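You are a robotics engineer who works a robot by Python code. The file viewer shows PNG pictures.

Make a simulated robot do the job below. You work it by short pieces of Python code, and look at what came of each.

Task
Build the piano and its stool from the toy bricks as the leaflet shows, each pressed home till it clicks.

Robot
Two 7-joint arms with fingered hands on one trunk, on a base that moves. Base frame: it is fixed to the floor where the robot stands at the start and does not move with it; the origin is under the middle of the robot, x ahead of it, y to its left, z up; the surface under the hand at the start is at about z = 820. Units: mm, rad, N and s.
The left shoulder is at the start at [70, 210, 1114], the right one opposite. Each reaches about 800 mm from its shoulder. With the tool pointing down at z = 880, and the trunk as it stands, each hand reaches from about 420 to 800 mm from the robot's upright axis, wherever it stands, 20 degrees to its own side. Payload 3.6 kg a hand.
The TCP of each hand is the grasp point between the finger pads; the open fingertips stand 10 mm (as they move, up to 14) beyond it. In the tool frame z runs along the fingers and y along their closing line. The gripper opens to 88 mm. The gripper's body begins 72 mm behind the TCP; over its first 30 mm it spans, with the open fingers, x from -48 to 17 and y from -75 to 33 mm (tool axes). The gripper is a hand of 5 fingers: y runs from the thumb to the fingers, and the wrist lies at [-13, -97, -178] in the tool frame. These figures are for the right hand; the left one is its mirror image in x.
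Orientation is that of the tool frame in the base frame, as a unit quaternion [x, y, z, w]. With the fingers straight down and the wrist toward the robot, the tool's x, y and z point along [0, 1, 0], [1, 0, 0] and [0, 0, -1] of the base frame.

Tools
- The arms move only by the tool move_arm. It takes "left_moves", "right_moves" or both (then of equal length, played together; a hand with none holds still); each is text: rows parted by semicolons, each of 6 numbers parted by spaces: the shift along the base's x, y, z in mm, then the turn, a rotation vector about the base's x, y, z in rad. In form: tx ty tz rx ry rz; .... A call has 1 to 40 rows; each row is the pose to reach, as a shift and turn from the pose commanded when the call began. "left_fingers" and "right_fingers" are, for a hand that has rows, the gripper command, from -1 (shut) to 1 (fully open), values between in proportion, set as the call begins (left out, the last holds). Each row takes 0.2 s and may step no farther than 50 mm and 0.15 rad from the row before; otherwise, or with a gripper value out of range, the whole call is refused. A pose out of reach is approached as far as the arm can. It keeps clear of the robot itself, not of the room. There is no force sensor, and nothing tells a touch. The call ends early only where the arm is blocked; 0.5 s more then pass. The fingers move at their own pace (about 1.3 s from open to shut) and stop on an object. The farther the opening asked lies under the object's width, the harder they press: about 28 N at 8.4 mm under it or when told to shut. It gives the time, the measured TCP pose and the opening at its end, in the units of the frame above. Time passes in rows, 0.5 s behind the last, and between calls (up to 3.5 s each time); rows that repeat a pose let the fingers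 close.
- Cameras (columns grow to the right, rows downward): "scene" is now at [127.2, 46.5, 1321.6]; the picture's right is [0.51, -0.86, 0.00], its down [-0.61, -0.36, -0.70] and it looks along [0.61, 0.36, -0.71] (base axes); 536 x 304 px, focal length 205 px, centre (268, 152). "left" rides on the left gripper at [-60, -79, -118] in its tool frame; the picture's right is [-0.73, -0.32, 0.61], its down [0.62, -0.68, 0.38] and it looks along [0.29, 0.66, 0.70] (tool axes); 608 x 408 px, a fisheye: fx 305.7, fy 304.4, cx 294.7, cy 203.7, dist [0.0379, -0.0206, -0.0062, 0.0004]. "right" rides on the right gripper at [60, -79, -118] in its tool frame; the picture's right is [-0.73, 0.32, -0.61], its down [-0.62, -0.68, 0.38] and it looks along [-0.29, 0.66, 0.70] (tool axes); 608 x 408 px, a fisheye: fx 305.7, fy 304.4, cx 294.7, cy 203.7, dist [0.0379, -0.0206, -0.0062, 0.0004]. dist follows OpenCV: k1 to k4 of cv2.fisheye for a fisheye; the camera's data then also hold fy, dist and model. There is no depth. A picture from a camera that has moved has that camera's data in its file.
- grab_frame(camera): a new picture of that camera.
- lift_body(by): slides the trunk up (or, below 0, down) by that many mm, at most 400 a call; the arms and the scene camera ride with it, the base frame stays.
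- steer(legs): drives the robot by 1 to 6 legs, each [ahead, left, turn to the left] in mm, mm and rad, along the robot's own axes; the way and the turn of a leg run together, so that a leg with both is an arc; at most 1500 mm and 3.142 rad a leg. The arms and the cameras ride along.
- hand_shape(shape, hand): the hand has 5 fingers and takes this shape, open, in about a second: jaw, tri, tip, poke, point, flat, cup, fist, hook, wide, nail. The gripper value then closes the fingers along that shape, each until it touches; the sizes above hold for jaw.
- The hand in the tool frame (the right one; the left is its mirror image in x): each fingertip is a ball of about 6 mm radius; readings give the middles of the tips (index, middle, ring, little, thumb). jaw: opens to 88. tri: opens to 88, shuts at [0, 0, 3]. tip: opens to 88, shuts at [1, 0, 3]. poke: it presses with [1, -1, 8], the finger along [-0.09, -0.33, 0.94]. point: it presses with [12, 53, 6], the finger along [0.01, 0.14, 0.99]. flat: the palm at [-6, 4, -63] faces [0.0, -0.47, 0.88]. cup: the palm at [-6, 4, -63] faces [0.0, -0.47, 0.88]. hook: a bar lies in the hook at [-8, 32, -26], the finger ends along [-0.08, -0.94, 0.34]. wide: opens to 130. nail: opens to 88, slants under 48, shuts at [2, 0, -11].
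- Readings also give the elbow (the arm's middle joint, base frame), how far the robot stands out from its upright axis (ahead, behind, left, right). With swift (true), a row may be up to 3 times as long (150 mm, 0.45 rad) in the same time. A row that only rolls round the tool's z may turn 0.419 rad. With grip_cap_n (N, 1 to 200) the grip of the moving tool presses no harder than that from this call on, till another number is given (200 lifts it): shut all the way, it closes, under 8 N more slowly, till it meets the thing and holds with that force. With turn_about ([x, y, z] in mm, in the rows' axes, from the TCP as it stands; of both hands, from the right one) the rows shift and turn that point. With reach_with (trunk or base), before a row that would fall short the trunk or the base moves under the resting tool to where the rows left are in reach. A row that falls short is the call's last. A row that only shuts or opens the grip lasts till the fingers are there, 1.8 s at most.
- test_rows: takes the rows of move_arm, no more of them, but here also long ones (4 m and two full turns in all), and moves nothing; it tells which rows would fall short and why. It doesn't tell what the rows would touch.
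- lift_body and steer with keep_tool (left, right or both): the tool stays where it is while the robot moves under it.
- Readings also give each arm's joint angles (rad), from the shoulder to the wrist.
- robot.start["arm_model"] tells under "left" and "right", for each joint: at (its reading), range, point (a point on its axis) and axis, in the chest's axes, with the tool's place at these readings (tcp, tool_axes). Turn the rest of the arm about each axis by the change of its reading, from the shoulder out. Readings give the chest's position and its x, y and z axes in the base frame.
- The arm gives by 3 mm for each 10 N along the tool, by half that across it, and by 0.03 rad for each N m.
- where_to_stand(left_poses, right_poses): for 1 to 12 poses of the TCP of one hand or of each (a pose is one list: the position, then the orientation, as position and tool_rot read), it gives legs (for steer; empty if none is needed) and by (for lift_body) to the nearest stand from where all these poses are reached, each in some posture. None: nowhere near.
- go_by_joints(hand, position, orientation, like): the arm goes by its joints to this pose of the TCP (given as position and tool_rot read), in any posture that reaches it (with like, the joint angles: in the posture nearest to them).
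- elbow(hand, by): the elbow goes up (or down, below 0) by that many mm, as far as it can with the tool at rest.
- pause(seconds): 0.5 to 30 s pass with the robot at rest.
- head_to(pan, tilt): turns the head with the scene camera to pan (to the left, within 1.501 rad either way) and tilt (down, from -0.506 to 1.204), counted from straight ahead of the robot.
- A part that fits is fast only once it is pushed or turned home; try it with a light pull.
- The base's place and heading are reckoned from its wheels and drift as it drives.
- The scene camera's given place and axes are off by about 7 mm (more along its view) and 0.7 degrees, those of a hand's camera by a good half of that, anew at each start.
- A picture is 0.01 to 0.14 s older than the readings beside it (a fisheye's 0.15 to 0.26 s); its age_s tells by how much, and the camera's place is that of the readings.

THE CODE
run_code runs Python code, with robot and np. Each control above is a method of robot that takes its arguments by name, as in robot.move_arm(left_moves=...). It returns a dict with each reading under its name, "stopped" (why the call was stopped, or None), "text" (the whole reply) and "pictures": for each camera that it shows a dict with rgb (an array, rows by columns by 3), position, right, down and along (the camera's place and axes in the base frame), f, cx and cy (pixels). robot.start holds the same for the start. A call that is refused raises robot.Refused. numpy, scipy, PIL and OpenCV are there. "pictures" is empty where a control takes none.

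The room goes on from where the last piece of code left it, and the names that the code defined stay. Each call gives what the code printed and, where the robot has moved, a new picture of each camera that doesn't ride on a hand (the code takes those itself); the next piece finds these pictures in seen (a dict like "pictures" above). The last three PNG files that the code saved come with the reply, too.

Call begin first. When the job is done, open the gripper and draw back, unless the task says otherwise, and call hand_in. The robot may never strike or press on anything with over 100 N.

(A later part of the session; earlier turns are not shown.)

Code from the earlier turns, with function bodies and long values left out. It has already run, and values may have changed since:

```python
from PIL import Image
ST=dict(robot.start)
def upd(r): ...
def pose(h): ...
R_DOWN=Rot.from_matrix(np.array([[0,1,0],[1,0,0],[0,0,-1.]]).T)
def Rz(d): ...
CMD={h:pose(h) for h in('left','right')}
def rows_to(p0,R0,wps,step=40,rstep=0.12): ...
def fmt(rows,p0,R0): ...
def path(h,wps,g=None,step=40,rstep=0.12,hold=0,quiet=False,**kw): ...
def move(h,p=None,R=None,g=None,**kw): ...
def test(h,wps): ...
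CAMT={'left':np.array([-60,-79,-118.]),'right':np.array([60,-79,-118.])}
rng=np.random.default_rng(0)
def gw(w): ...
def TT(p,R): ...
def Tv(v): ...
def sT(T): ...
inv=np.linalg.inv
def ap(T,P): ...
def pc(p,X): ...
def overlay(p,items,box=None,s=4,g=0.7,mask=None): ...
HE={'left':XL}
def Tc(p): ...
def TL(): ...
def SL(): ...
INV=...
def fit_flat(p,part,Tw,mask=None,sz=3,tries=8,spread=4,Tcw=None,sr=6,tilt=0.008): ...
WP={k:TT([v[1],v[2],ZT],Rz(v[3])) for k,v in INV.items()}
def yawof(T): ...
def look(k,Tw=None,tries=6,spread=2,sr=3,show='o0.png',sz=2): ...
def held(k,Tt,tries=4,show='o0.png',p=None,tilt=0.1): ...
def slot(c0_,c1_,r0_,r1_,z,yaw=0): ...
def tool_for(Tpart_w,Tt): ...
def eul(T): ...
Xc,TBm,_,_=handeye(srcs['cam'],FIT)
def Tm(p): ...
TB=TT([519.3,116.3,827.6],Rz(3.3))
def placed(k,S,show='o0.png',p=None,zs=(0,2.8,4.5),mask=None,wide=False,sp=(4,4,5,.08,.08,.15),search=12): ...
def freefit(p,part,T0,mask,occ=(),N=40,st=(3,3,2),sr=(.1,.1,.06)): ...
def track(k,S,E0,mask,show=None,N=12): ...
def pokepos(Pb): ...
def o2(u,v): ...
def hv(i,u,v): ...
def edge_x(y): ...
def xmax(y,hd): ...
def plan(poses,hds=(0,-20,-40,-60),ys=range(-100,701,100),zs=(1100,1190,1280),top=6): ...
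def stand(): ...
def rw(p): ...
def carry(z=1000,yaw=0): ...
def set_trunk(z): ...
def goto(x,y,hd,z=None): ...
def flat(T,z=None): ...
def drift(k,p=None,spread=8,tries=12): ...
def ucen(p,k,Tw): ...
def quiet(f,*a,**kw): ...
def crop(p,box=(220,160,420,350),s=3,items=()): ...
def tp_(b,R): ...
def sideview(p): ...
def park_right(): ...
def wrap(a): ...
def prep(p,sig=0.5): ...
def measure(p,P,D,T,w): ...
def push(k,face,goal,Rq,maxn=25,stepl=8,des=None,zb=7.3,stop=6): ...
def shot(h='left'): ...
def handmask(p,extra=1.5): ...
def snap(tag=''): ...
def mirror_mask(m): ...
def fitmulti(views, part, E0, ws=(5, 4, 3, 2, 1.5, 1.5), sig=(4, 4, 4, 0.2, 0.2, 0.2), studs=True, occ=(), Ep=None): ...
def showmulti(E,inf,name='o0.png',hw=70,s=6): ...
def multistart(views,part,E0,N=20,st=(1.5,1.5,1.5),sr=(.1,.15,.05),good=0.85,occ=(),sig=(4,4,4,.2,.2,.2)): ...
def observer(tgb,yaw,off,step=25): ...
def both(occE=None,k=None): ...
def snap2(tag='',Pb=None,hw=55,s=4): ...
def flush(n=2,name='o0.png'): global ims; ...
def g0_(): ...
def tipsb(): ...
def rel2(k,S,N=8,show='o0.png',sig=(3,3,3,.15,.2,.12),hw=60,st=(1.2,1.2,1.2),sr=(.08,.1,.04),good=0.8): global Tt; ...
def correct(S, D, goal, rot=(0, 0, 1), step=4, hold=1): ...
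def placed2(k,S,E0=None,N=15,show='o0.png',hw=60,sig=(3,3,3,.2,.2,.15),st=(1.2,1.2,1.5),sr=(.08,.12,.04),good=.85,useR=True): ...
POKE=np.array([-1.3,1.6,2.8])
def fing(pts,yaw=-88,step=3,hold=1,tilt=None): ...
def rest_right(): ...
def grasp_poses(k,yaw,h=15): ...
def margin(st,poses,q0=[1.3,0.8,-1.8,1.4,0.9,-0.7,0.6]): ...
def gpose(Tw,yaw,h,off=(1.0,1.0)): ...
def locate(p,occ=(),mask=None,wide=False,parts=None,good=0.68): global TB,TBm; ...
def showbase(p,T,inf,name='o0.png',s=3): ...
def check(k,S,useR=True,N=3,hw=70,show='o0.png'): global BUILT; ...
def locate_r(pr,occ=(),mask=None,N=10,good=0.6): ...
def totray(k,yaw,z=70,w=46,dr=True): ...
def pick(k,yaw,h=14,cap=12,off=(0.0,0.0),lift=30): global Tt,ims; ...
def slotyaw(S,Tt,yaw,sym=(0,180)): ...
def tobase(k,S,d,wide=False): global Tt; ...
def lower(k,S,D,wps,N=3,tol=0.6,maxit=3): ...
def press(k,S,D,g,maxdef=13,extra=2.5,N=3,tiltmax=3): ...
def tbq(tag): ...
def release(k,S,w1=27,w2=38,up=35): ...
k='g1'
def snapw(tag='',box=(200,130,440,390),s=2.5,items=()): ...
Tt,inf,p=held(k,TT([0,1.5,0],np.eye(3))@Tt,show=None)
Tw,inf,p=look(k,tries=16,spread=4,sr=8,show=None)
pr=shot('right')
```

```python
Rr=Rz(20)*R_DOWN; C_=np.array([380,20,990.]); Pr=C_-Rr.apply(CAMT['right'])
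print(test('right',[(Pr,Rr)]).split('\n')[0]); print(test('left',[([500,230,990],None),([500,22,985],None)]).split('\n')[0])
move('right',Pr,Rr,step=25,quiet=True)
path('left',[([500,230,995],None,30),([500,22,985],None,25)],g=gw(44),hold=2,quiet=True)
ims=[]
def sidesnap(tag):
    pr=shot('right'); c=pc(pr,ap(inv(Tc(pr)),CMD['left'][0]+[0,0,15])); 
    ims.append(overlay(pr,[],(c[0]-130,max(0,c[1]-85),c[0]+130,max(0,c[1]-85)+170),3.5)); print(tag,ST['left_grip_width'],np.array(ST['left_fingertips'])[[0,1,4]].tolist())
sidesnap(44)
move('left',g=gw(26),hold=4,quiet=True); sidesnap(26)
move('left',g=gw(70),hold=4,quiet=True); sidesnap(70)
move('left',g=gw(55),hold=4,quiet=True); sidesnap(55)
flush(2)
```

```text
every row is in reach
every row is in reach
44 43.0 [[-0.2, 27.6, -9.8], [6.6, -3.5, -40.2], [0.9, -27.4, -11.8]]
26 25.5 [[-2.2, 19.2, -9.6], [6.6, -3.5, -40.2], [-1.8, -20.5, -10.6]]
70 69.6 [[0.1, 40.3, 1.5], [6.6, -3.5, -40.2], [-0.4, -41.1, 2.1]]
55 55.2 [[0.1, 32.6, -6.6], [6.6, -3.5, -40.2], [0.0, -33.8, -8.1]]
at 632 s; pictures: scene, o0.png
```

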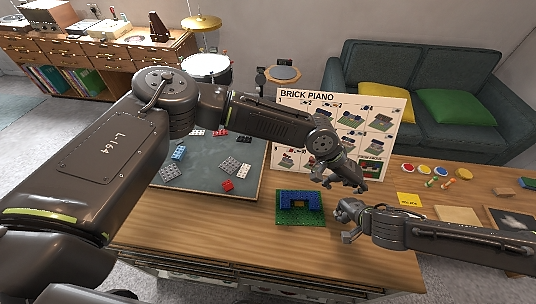

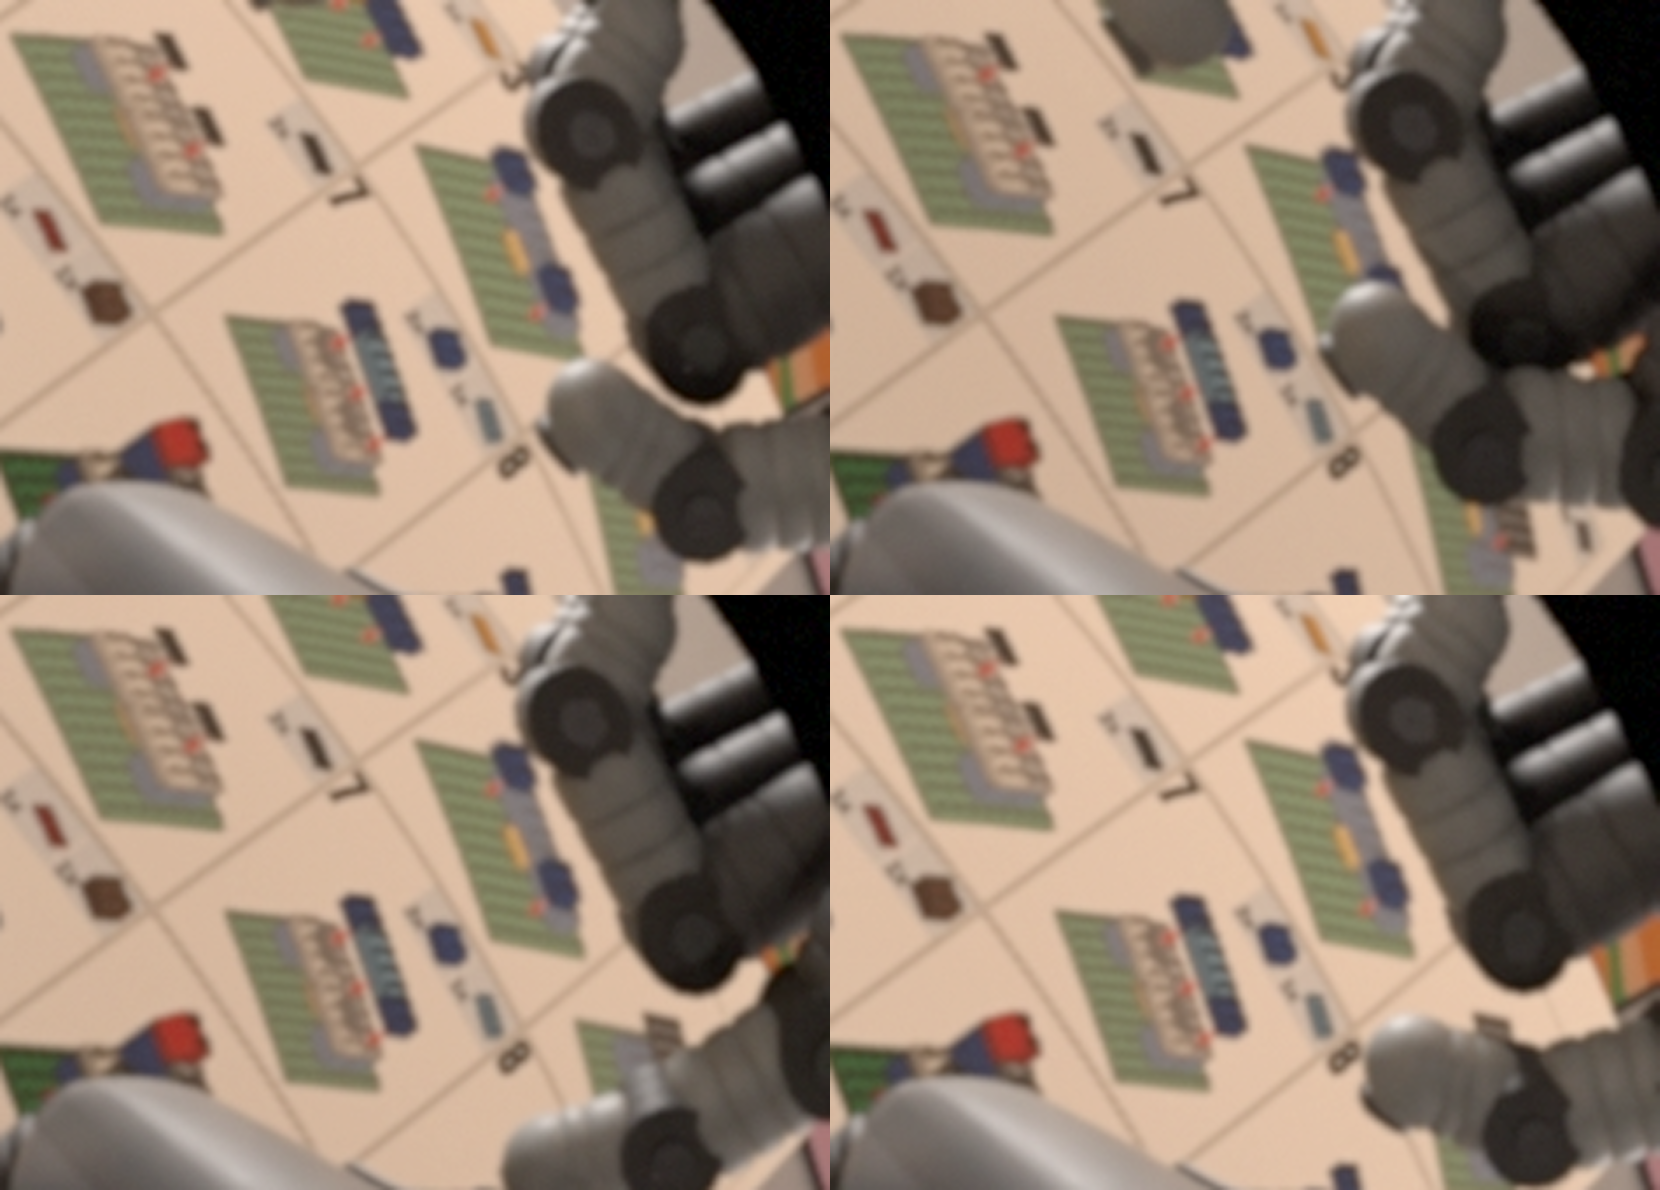

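```python
path('left',[([500,230,995],None,30)],g=gw(32),quiet=True)
c=WP[k][:3,3]; R_=Rz(10)*R_DOWN
path('left',[([540,330,960],R_,35),([c[0],c[1],885],R_,25)],hold=1,quiet=True)
p=shot(); m=handmask(p); best=None
for i in range(40):
    T0=TT([628+rng.normal(0,4),407+rng.normal(0,4),828],Rz(-36+rng.uniform(-18,18)))
    Tw,inf,T=fit_flat(p,INV[k][0],T0,m,tries=1,sz=2)
    if best is None or inf['inl']>best[1]['inl']: best=(Tw,inf)
    if inf['inl']>0.7: break
WP[k]=best[0]; Tw,inf,p=look(k)
```

```text
g1 [630.31 407.81 826.7 ] rot [  0.14   0.15 -26.63] 386 0.33 0.36 [0.14 0.27 0.49]
at 641 s; pictures: scene, o0.png
```

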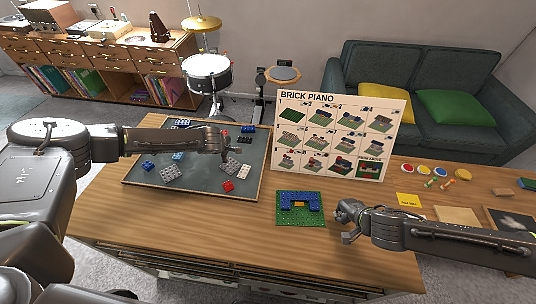

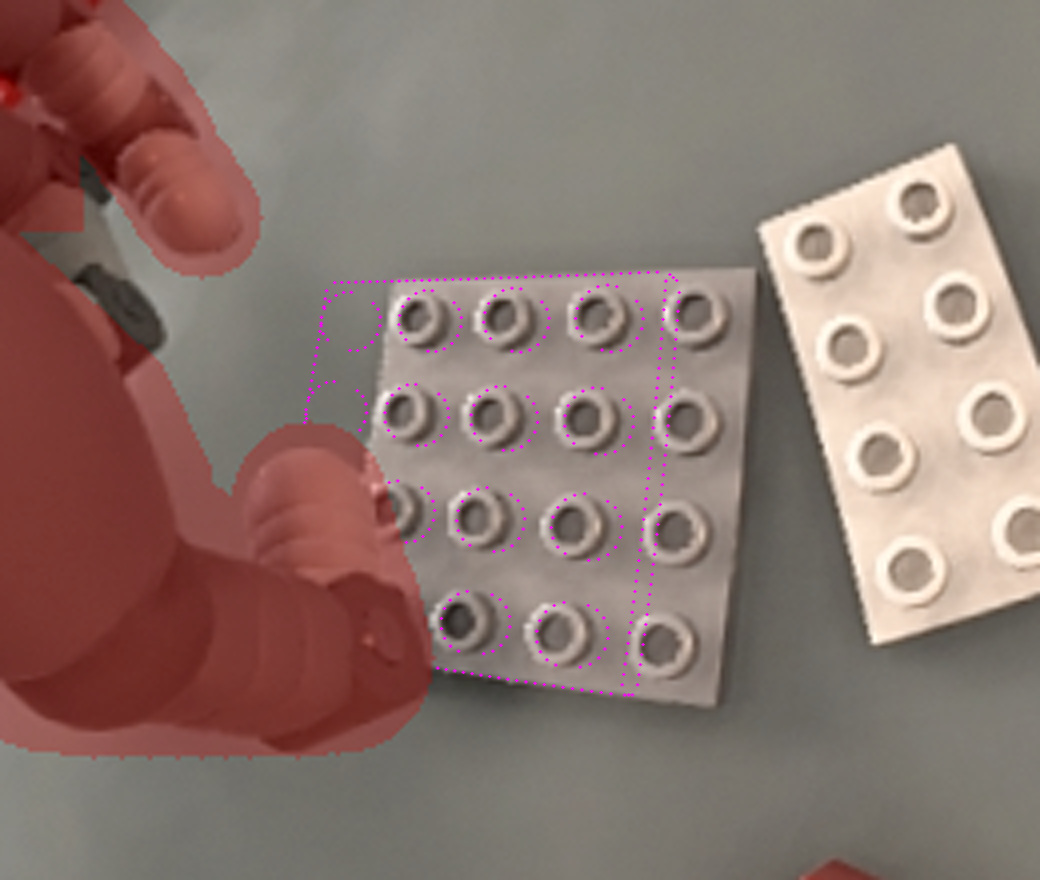

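```python
def look2(k,show='o0.png',good=0.62):
    p=shot(); m=handmask(p); best=None
    for d in[(0,0),(0,-15),(0,15),(15,0),(-15,0),(15,15),(-15,15),(15,-15),(-15,-15)]:
        Tw,inf,T=fit_flat(p,INV[k][0],WP[k]@Tv([d[0],d[1],0,0,0,0]),m,tries=5,spread=3,sr=5,sz=2)
        if best is None or inf['inl']>best[1]['inl']: best=(Tw,inf,T)
        if inf['inl']>good: break
    Tw,inf,T=best; WP[k]=Tw; print(k,sT(Tw),round(inf['inl'],2))
    if show:
        uv=pc(p,ap(T,inf['P'])); c=uv.mean(0)
        Image.fromarray(overlay(p,[(uv,(255,0,255))],(c[0]-130,c[1]-110,c[0]+130,c[1]+110),3,mask=m)).save(show)
    return Tw
Tw=look2(k,show=None)
yaw=yawof(Tw)+45
P_,R_=gpose(Tw,yaw,6.4+14,(0,1)); move('left',P_,R_,step=12,hold=1,quiet=True)
Tw,inf,p=look(k,show=None,tries=3); WP[k]=Tw
P_,R_=gpose(Tw,yawof(Tw)+45,6.4+3,(0,1)); move('left',P_,R_,step=5,hold=1)
Tw,inf,p=look(k,tries=3); WP[k]=Tw; Tt=inv(TT(*CMD['left']))@Tw; print(Tt[:3,3],p['tips'][[0,4]])
```

```text
g1 [623.94 395.14 826.62] rot [  0.2    0.04 -26.68] 0.89
g1 [625.17 395.06 825.2 ] rot [  0.14   0.14 -26.33] 349 0.9 0.22 [0.09 0.21 0.31]
left at [625.9 393.1 838.9] err [ 1.67 -1.64  1.5 ] roterr(deg) [-0.07 -0.09 -0.28] w 31.2
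g1 [626.5  394.59 825.69] rot [  0.12   0.13 -26.61] 316 0.87 0.22 [0.11 0.24 0.33]
[-0.87  2.1  11.71] [[ -1.7  21.9 -10.6]
 [ -0.8 -22.8 -11. ]]
at 643 s; pictures: scene, o0.png
```

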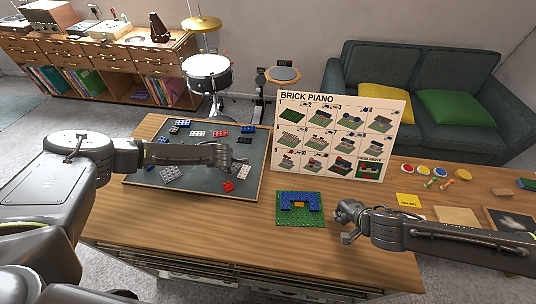

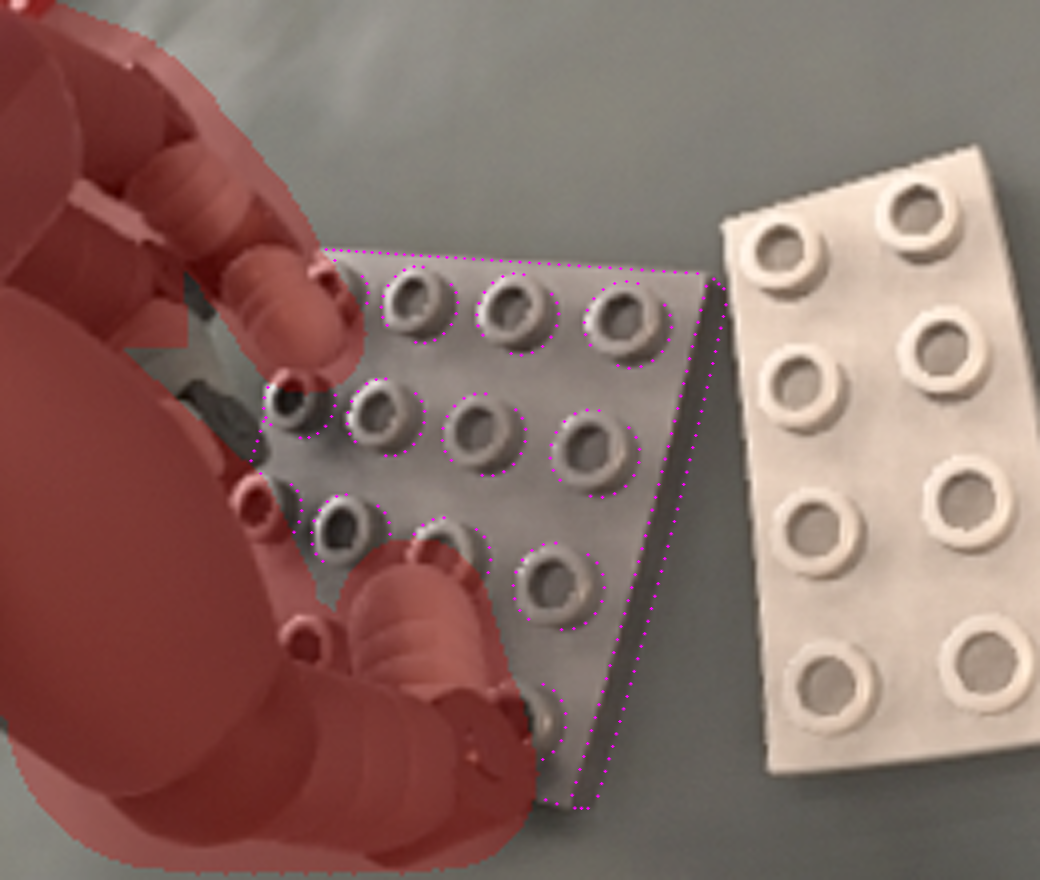

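```python
ims=[]
move('left',CMD['left'][0]-[0,0,6],step=3,hold=1,quiet=True); snapw('a')
e0=pose('left')[0][2]-CMD['left'][0][2]
for i in range(5):
    move('left',CMD['left'][0]-[0,0,1.2],hold=1,quiet=True); df=pose('left')[0][2]-CMD['left'][0][2]; print(round(CMD['left'][0][2],1),round(df,1))
    if df>2.6: break
Tw,inf,p=look(k,tries=2,show=None); Tt=inv(TT(*CMD['left']))@Tw; print(Tt[:3,3]); snapw('down')
move('left',g=-1,hold=1,grip_cap_n=5,quiet=True); snapw('shut')
move('left',CMD['left'][0]+[0,0,16],step=8,hold=1,quiet=True); snapw('lift'); flush(2)
```

```text
a 643.6 w 31.2 [[-1.7, 21.9, -10.6], [6.6, -3.5, -40.2], [-0.9, -23.1, -11.7]] z 831.5 cmd 831.4
830.2 1.1
829.0 2.1
827.8 3.2
g1 [626.43 395.21 824.71] rot [  0.13   0.12 -26.62] 273 0.83 0.23 [0.13 0.29 0.39]
[-0.26  2.23  3.09]
down 645.1 w 31.5 [[-1.7, 21.9, -10.6], [6.6, -3.5, -40.2], [-1.5, -21.8, -11.9]] z 831.0 cmd 827.8
shut 646.6 w 27.0 [[-1.7, 19.2, -10.5], [7.3, -3.0, -45.5], [-1.3, -19.7, -11.8]] z 830.6 cmd 827.8
lift 647.7 w 26.3 [[-1.7, 19.2, -10.5], [6.6, -2.1, -47.9], [-1.6, -21.4, -11.1]] z 843.8 cmd 843.8
at 648 s; pictures: scene, o0.png
```

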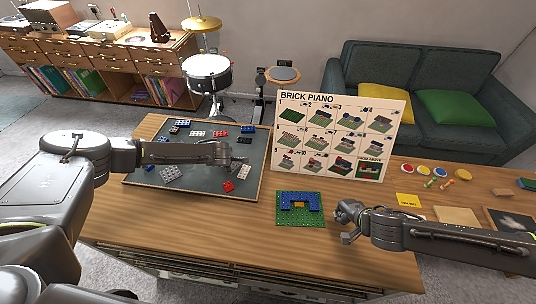

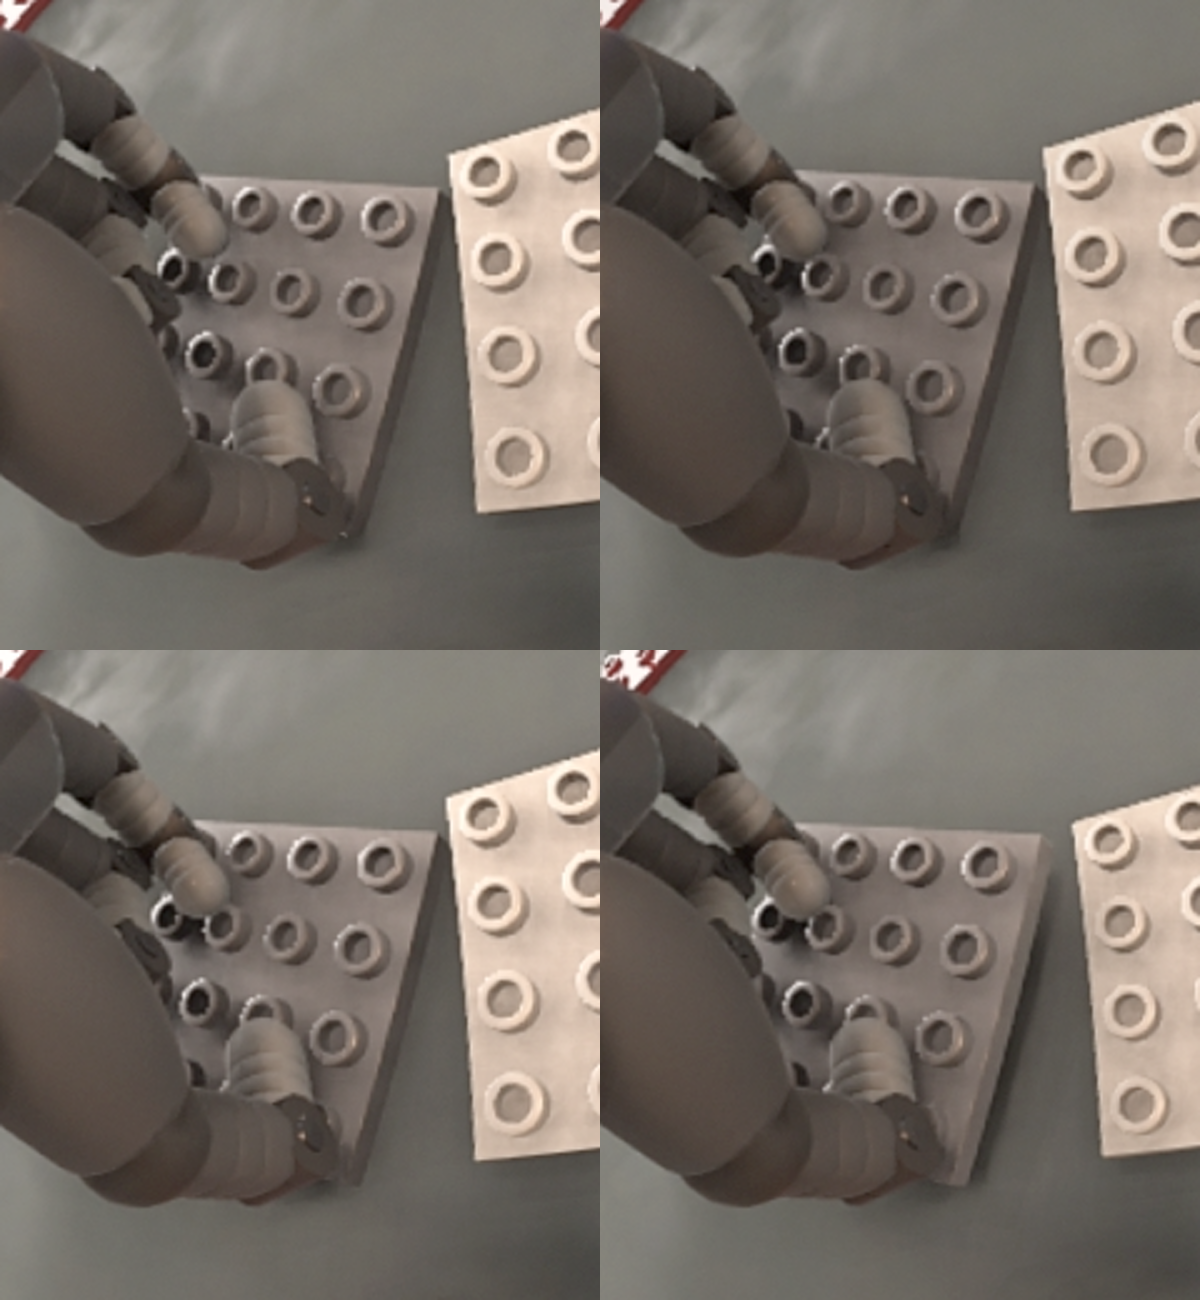

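```python
def path2(wl,wr,step=45,rstep=0.14,hold=0,**kw):
    pl,Rl=CMD['left']; pr_,Rr_=CMD['right']
    a=rows_to(pl,Rl,wl,step,rstep); b=rows_to(pr_,Rr_,wr,step,rstep); n=max(len(a),len(b))+hold
    a+=[a[-1]]*(n-len(a)); b+=[b[-1]]*(n-len(b)); assert n<=40
    r=upd(robot.move_arm(left_moves=fmt(a,pl,Rl),right_moves=fmt(b,pr_,Rr_),**kw)); CMD['left']=a[-1]; CMD['right']=b[-1]
    for h in('left','right'):
        if np.linalg.norm(pose(h)[0]-CMD[h][0])>10: print(h,'off',pose(h)[0]-CMD[h][0]); CMD[h]=pose(h)
def obspose(tgb,yaw,off):
    Rr=Rz(yaw)*R_DOWN; return ap(TB,tgb)+np.array(off)-Rr.apply(CAMT['right']),Rr
def campx(P_,R_,X,h='right'):
    return pc(pr,ap(inv(TT(P_,R_)@HE[h]),X))
Tt,inf,p=held(k,Tt,show=None,tries=3)
S=slotyaw(slot(1,4,3,6,19.2),Tt,-35,(0,90,180,270))
Pr,Rr=obspose([16,32,25],10,[-125,-110,120]); print(Pr,campx(Pr,Rr,ap(TB,[16,32,25])),test('right',[(Pr,Rr)]).split('\n')[0])
P_,R_=tool_for(TB@TT([0,0,22],np.eye(3))@S,Tt); R_=Rz(yawof(TT([0,0,0],R_*R_DOWN.inv())))*R_DOWN
print(P_,yawof(TT([0,0,0],R_*R_DOWN.inv())),test('left',[(P_,R_),(P_-[0,0,35],R_)]).split('\n')[0])
```

```text
held [-0.78  1.39  3.56] rot [-178.7    -0.77  134.67] 295 0.85 0.24 [0.12 0.26 0.36 0.33 0.43 0.18] 26.3
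[486.32  -6.84 856.25] [145.41  30.68] every row is in reach
[522.49 150.04 874.  ] -35.47408234950003 every row is in reach
at 648 s; pictures: scene
```

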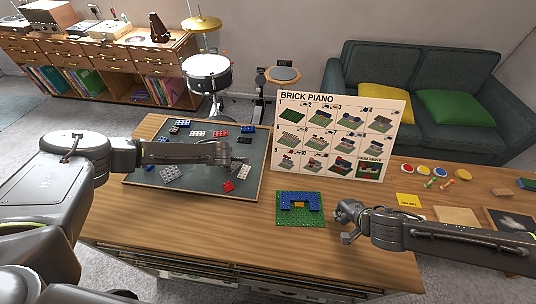

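```python
Pr,Rr=obspose([16,32,25],18,[-115,-125,135]); print(Pr,campx(Pr,Rr,ap(TB,[16,32,25])))
p0,R0=CMD['left']
path2([(p0+[0,0,40],R0,20),(P_+[0,0,15],R_,45),(P_,R_,15)],[(Pr,Rr,20)],hold=1)
Tb,infb=locate(shot(),occ=[INV[k][0].at(inv(HE['left'])@Tt)],wide=True); print(infb['inl'])
D,inf=rel2(k,S,hw=100,N=4)
```

```text
[501.78  -9.12 871.25] [147.66  47.92]
0.6936784517307839
rel [-2.3  -0.52 24.92] rot [ 3.23 -2.16 -1.84] | in hand [-0.1   1.27  3.36] | inl 0.74 (0.68 0.68) w 26.2 TB [515.15 115.63 826.72] t 650.1
at 650 s; pictures: scene
```

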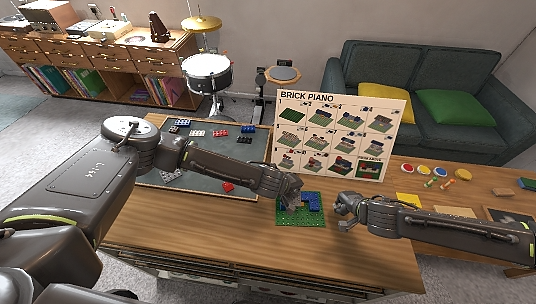

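```python
correct(S,D,(0,0,9),rot=(.7,.7,1),step=6); D,inf=rel2(k,S,show=None,N=3)
correct(S,D,(0,0,6),rot=(0,0,1),step=3); D,inf=rel2(k,S,show=None,N=3)
showmulti(S@TT([0,0,0],S[:3,:3].T)@D@TT([0,0,0],S[:3,:3]),inf,hw=100,s=4)
```

```text
rel [0.4  1.02 8.05] rot [ 1.56 -0.51  0.19] | in hand [-0.14  0.96  2.72] | inl 0.80 (0.69 0.65) w 26.4 TB [514.66 114.8  828.23] t 651.4
rel [ 0.1  -0.76  6.81] rot [2.13 0.32 1.89] | in hand [-0.5   1.17  2.92] | inl 0.79 (0.70 0.64) w 26.0 TB [514.55 115.06 827.25] t 652.3
at 652 s; pictures: scene, o0.png
```

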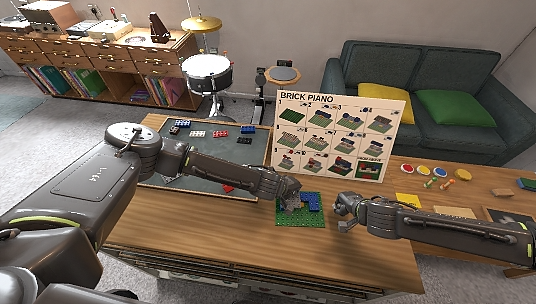

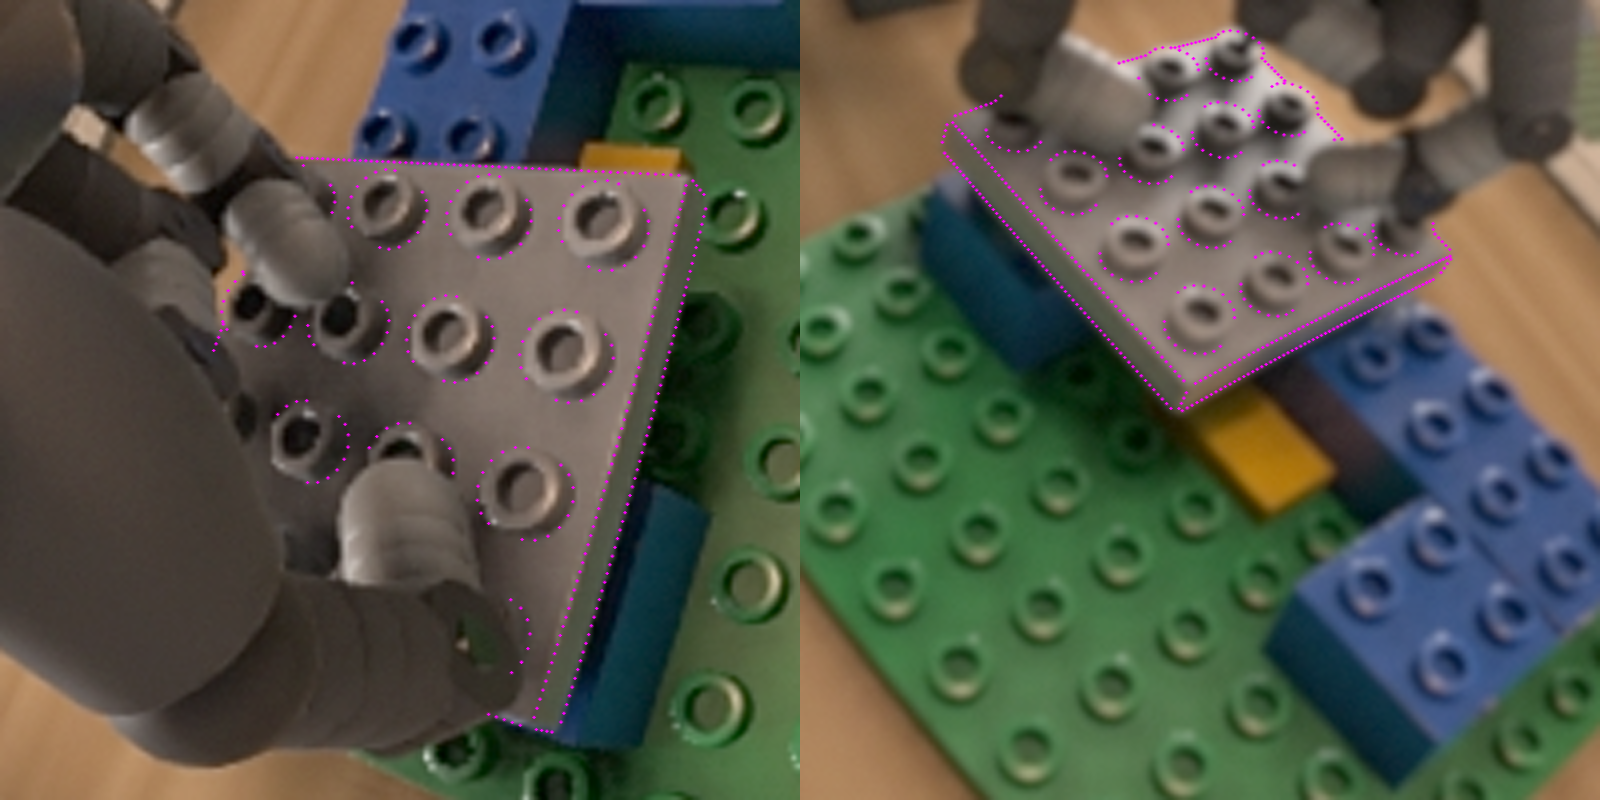

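```python
def rerr(): return np.round(np.degrees((pose('left')[1]*CMD['left'][1].inv()).as_rotvec()),2)
print(rerr())
for i in range(3):
    correct(S,D,(0,0,5.8),rot=(.5,.5,.6),step=3); D,inf=rel2(k,S,show=None,N=3); print(rerr())
    if np.abs(D[:2,3]).max()<0.7 and abs(eul(D)[2])<0.7: break
```

```text
[ 0.13  0.1  -0.28]
rel [-0.33 -0.26  5.52] rot [1.22 0.31 1.02] | in hand [-0.5   1.16  2.93] | inl 0.81 (0.69 0.65) w 26.0 TB [514.79 115.33 827.58] t 652.9
[ 0.07  0.26 -0.06]
rel [-0.41  0.51  5.24] rot [ 0.94 -0.    0.61] | in hand [-0.53  1.18  2.91] | inl 0.82 (0.68 0.66) w 26.0 TB [515.15 114.84 828.27] t 653.5
[-0.07 -0.12 -0.04]
at 653 s; pictures: scene
```

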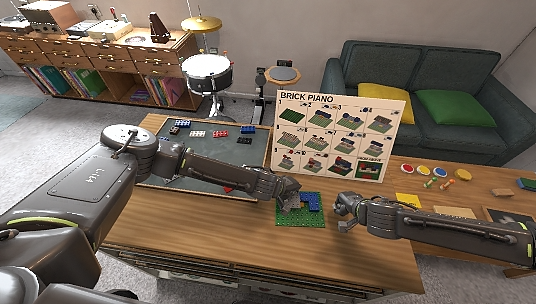

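```python
def showD(S,D,inf,name='o0.png',hw=100,s=4): showmulti(S@TT([0,0,0],S[:3,:3].T)@D@TT([0,0,0],S[:3,:3]),inf,name,hw=hw,s=s)
correct(S,D,(0,0,2.8),rot=(.5,.5,.6),step=2); D,inf=rel2(k,S,show=None,N=3)
for i in range(4):
    move('left',CMD['left'][0]-[0,0,2.5],step=1.3,hold=1,quiet=True); D,inf=rel2(k,S,show=None,N=3)
    df=pose('left')[0][2]-CMD['left'][0][2]; print('   defl %.1f'%df,np.array(ST['left_fingertips'])[[0,4]].tolist())
    if D[2,3]<1 or np.abs(eul(D)[:2]).max()>4: break
showD(S,D,inf)
```

```text
rel [ 0.7  -0.27  4.48] rot [ 0.06 -0.17  0.23] | in hand [-0.49  1.37  3.26] | inl 0.83 (0.69 0.67) w 26.0 TB [514.45 114.95 826.18] t 654.1
rel [0.29 0.08 3.46] rot [ 0.38 -0.28  0.  ] | in hand [-0.52  1.35  2.93] | inl 0.79 (0.68 0.66) w 26.4 TB [515.13 114.75 824.82] t 654.8
   defl 2.4 [[-0.2, 20.2, -9.9], [-1.2, -19.6, -12.2]]
rel [0.26 0.11 3.28] rot [ 0.34 -0.39  0.06] | in hand [-0.6   1.41  2.54] | inl 0.80 (0.68 0.68) w 26.6 TB [515.19 114.72 822.8 ] t 655.5
   defl 4.5 [[-0.2, 20.2, -9.9], [-1.2, -19.6, -12.2]]
rel [0.3  0.13 3.11] rot [ 0.36 -0.73  0.04] | in hand [-0.51  1.44  2.28] | inl 0.81 (0.69 0.68) w 26.8 TB [515.21 114.78 820.7 ] t 656.2
   defl 6.7 [[-0.2, 20.2, -9.9], [-1.2, -19.6, -12.2]]
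rel [0.34 0.1  2.71] rot [ 0.51 -1.63 -0.06] | in hand [-0.29  1.61  1.95] | inl 0.77 (0.70 0.69) w 27.8 TB [515.48 114.89 818.94] t 656.9
   defl 6.8 [[-1.2, 20.0, -11.1], [-0.7, -19.3, -11.9]]
at 657 s; pictures: scene, o0.png
```

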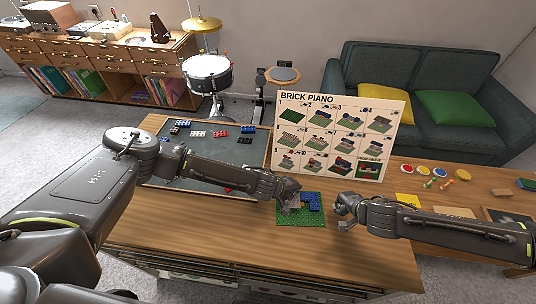

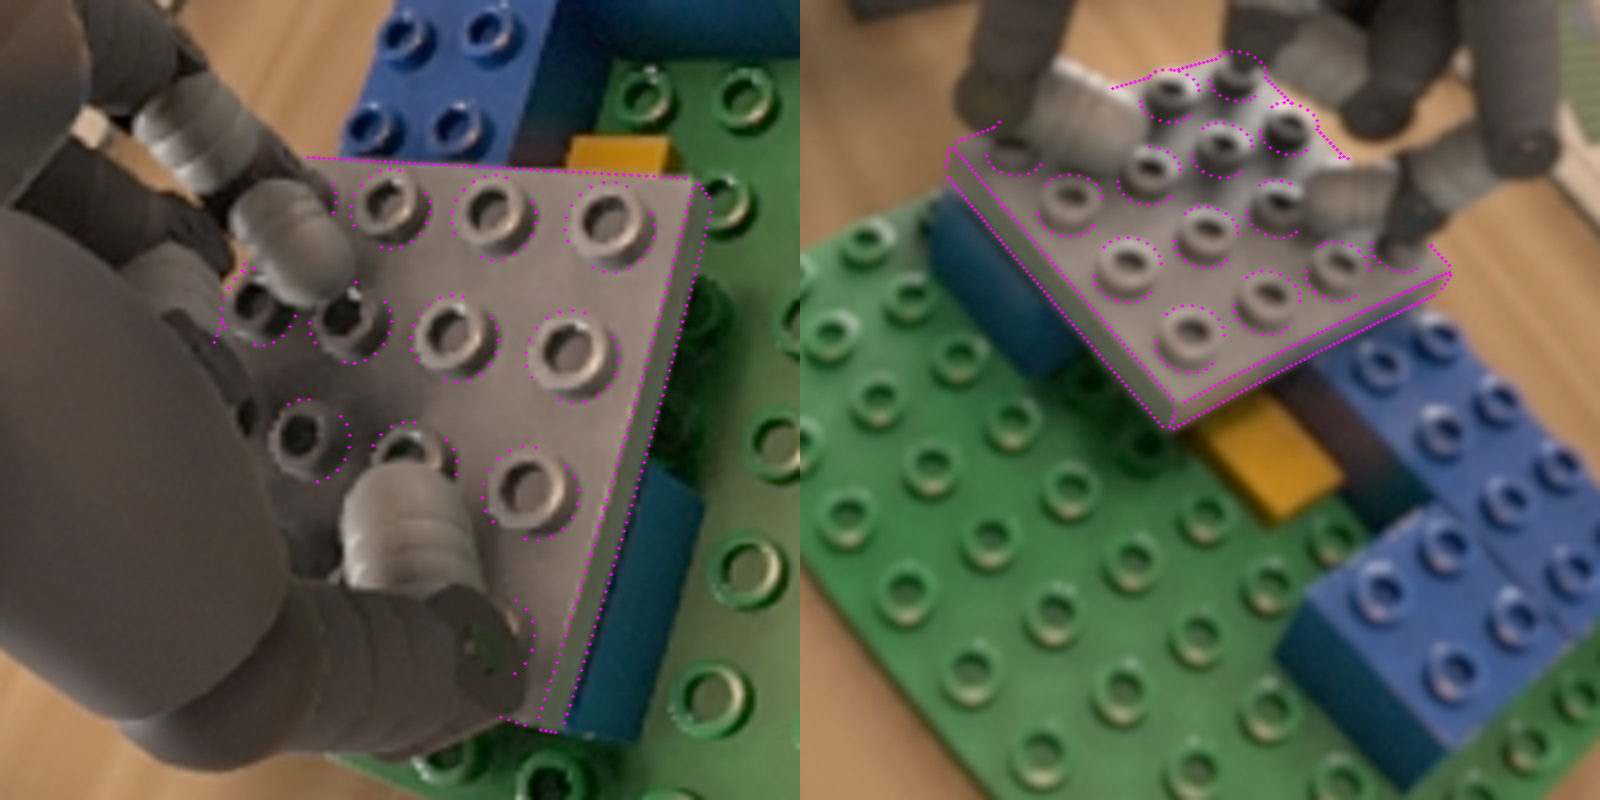

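```python
for i in range(4):
    move('left',CMD['left'][0]-[0,0,2.5],step=1.3,hold=1,quiet=True); D,inf=rel2(k,S,show=None,N=3)
    df=pose('left')[0][2]-CMD['left'][0][2]; print('   defl %.1f'%df,np.array(ST['left_fingertips'])[[0,4]].tolist())
    if D[2,3]<0.5 or np.abs(eul(D)[:2]).max()>5: break
showD(S,D,inf)
```

```text
rel [0.4  0.07 1.87] rot [ 0.89 -3.72 -0.03] | in hand [0.16 1.56 1.57] | inl 0.73 (0.69 0.68) w 28.0 TB [515.62 115.35 817.61] t 657.6
   defl 8.9 [[-1.2, 20.0, -11.1], [-1.2, -19.8, -13.2]]
rel [0.37 0.06 1.78] rot [ 0.35 -3.41  0.02] | in hand [-0.16  1.49  1.26] | inl 0.75 (0.69 0.68) w 28.4 TB [515.46 115.14 815.54] t 658.3
   defl 12.2 [[-1.9, 19.8, -11.1], [-1.2, -19.8, -13.2]]
rel [0.33 0.06 1.64] rot [-0.08 -3.07  0.  ] | in hand [-0.14  1.6   1.02] | inl 0.74 (0.69 0.68) w 28.9 TB [515.61 115.1  813.45] t 659.0
   defl 14.4 [[-1.3, 19.6, -11.1], [-1.2, -19.8, -13.2]]
rel [0.29 0.04 1.66] rot [-0.05 -3.06  0.03] | in hand [-0.2   1.59  0.86] | inl 0.74 (0.70 0.68) w 29.0 TB [515.64 115.08 811.11] t 659.7
   defl 16.8 [[-1.6, 19.9, -11.2], [-1.2, -19.8, -13.2]]
at 660 s; pictures: scene, o0.png
```

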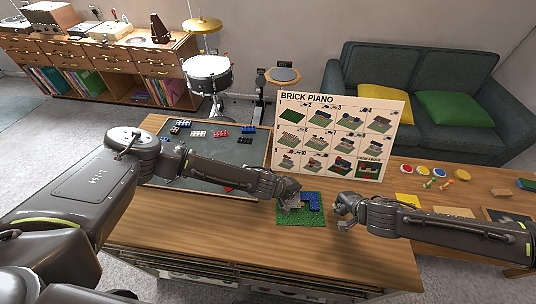

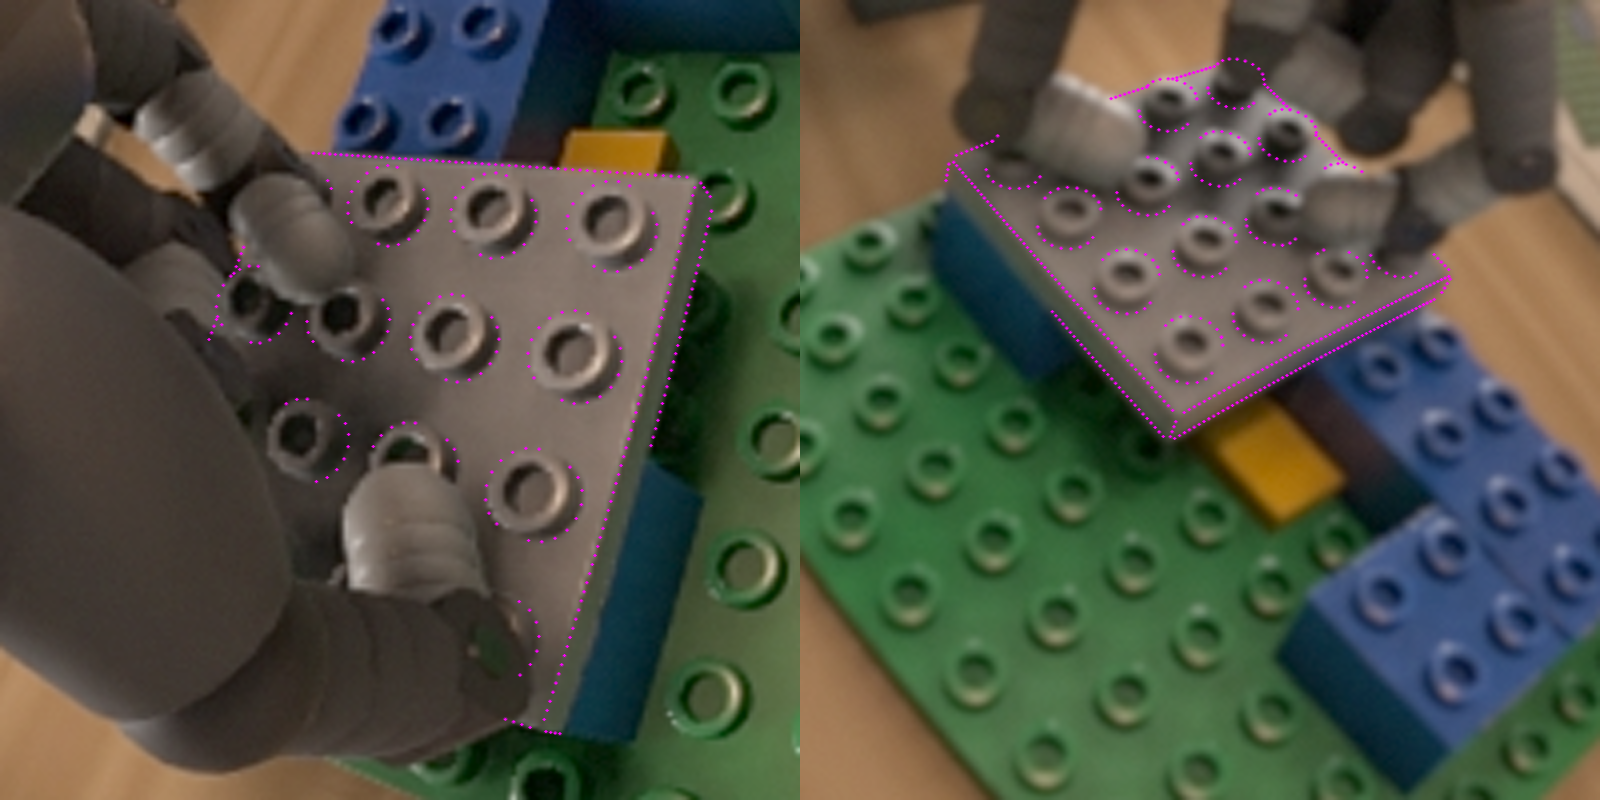

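```python
df=pose('left')[0][2]-CMD['left'][0][2]
move('left',CMD['left'][0]+[0,0,df-1],step=3,hold=1,quiet=True)
move('left',CMD['left'][0]+[0,0,3],g=gw(33),step=1.5,hold=2,quiet=True)
p0=CMD['left'][0]; path('left',[(p0+[0,0,12],None,3),(p0+[0,0,50],None,12)],hold=1,quiet=True)
upd(robot.hand_shape(shape='poke',hand='left')); upd(robot.pause(seconds=1))
print(ST['left_fingertips'],ST['left_grip_width'])
E0=S@TT([0,0,0],S[:3,:3].T)@D@TT([0,0,0],S[:3,:3])
fing([(32,32,60,15)],yaw=-45)
E=placed2(k,S,E0=E0,hw=100,N=4)
```

```text
[[-2.2, 1.4, 1.6], [7.1, -2.5, -38.3], [20.6, -5.7, -46.5], [30.2, -8.2, -51.6], [-5.7, -1.3, -33.9]] 0.0
placed g1 [0.25 0.01 1.73] rot [-0.02 -3.08 -0.02] inl 0.87 (0.72, 0.64) TB [514.73 115.29 827.03] 10.0
at 669 s; pictures: scene, o0.png
```

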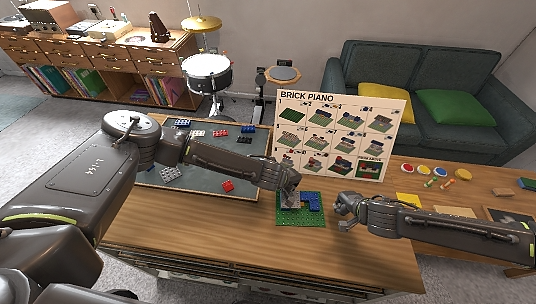

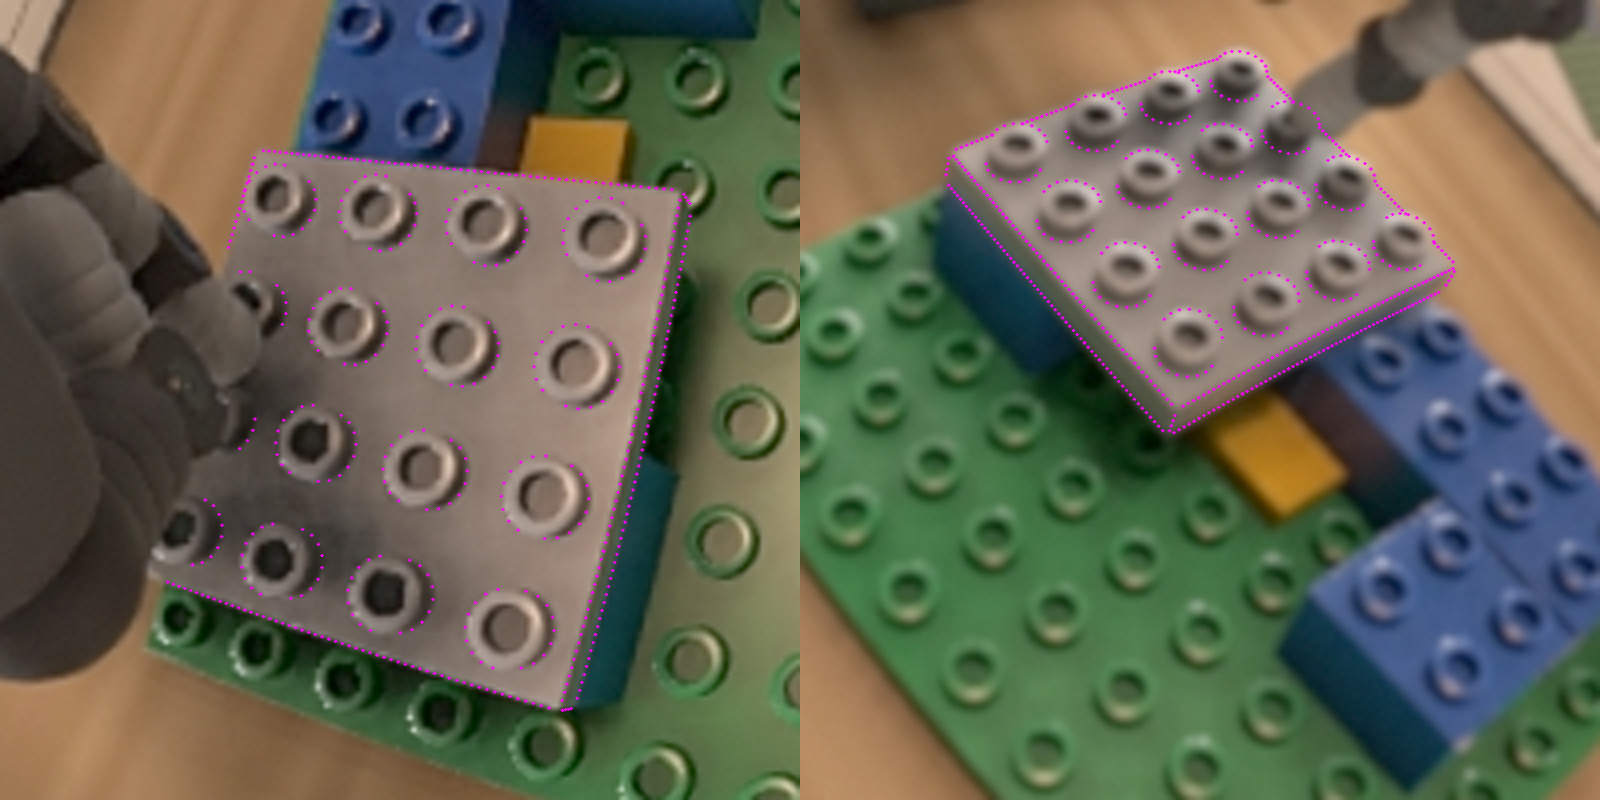

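```python
def poke(X,Y,ztop,dmax,yaw=-45,k=None,S=None,E=None,useR=True):
    global TB
    fing([(X,Y,ztop+18,12)],yaw=yaw)
    p=shot(); locate(p,occ=[] if k is None else [INV[k][0].at(inv(Tm(p))@TBm@E)])
    fing([(X,Y,ztop+9,4)],yaw=yaw); e0=min(1.5,pose('left')[0][2]-CMD['left'][0][2]); TB0=TB.copy(); log=[]
    for i in range(12):
        df=pose('left')[0][2]-CMD['left'][0][2]-e0
        if df>dmax-0.7: break
        move('left',CMD['left'][0]-[0,0,min(4,dmax-df)],step=1.4,hold=1,quiet=True)
        log.append((round(pose('left')[0][2]-TB0[2,3]-POKE[2]-6,1),round(pose('left')[0][2]-CMD['left'][0][2]-e0,1)))
    print('poke',X,Y,[(float(a),float(b)) for a,b in log])
    df=pose('left')[0][2]-CMD['left'][0][2]; p0=CMD['left'][0]
    path('left',[(p0+[0,0,max(df-4,0)],None,3),(p0+[0,0,df+6],None,1.5),(p0+[0,0,df+22],None,6)],hold=1,quiet=True)
poke(32,32,28,15,k=k,S=S,E=E)
E=placed2(k,S,E0=S@Tv([0,0,.8,0,0,0]),hw=100,N=6)
```

```text
poke 32 32 [(28.7, 0.6), (27.8, 3.7), (23.2, 3.1), (23.9, 7.8), (23.6, 11.5), (23.2, 14.6)]
placed g1 [-0.    0.04  0.4 ] rot [0.77 0.38 0.22] inl 0.85 (0.64, 0.71) TB [524.42 111.13 828.81] 11.2
at 682 s; pictures: scene, o0.png
```

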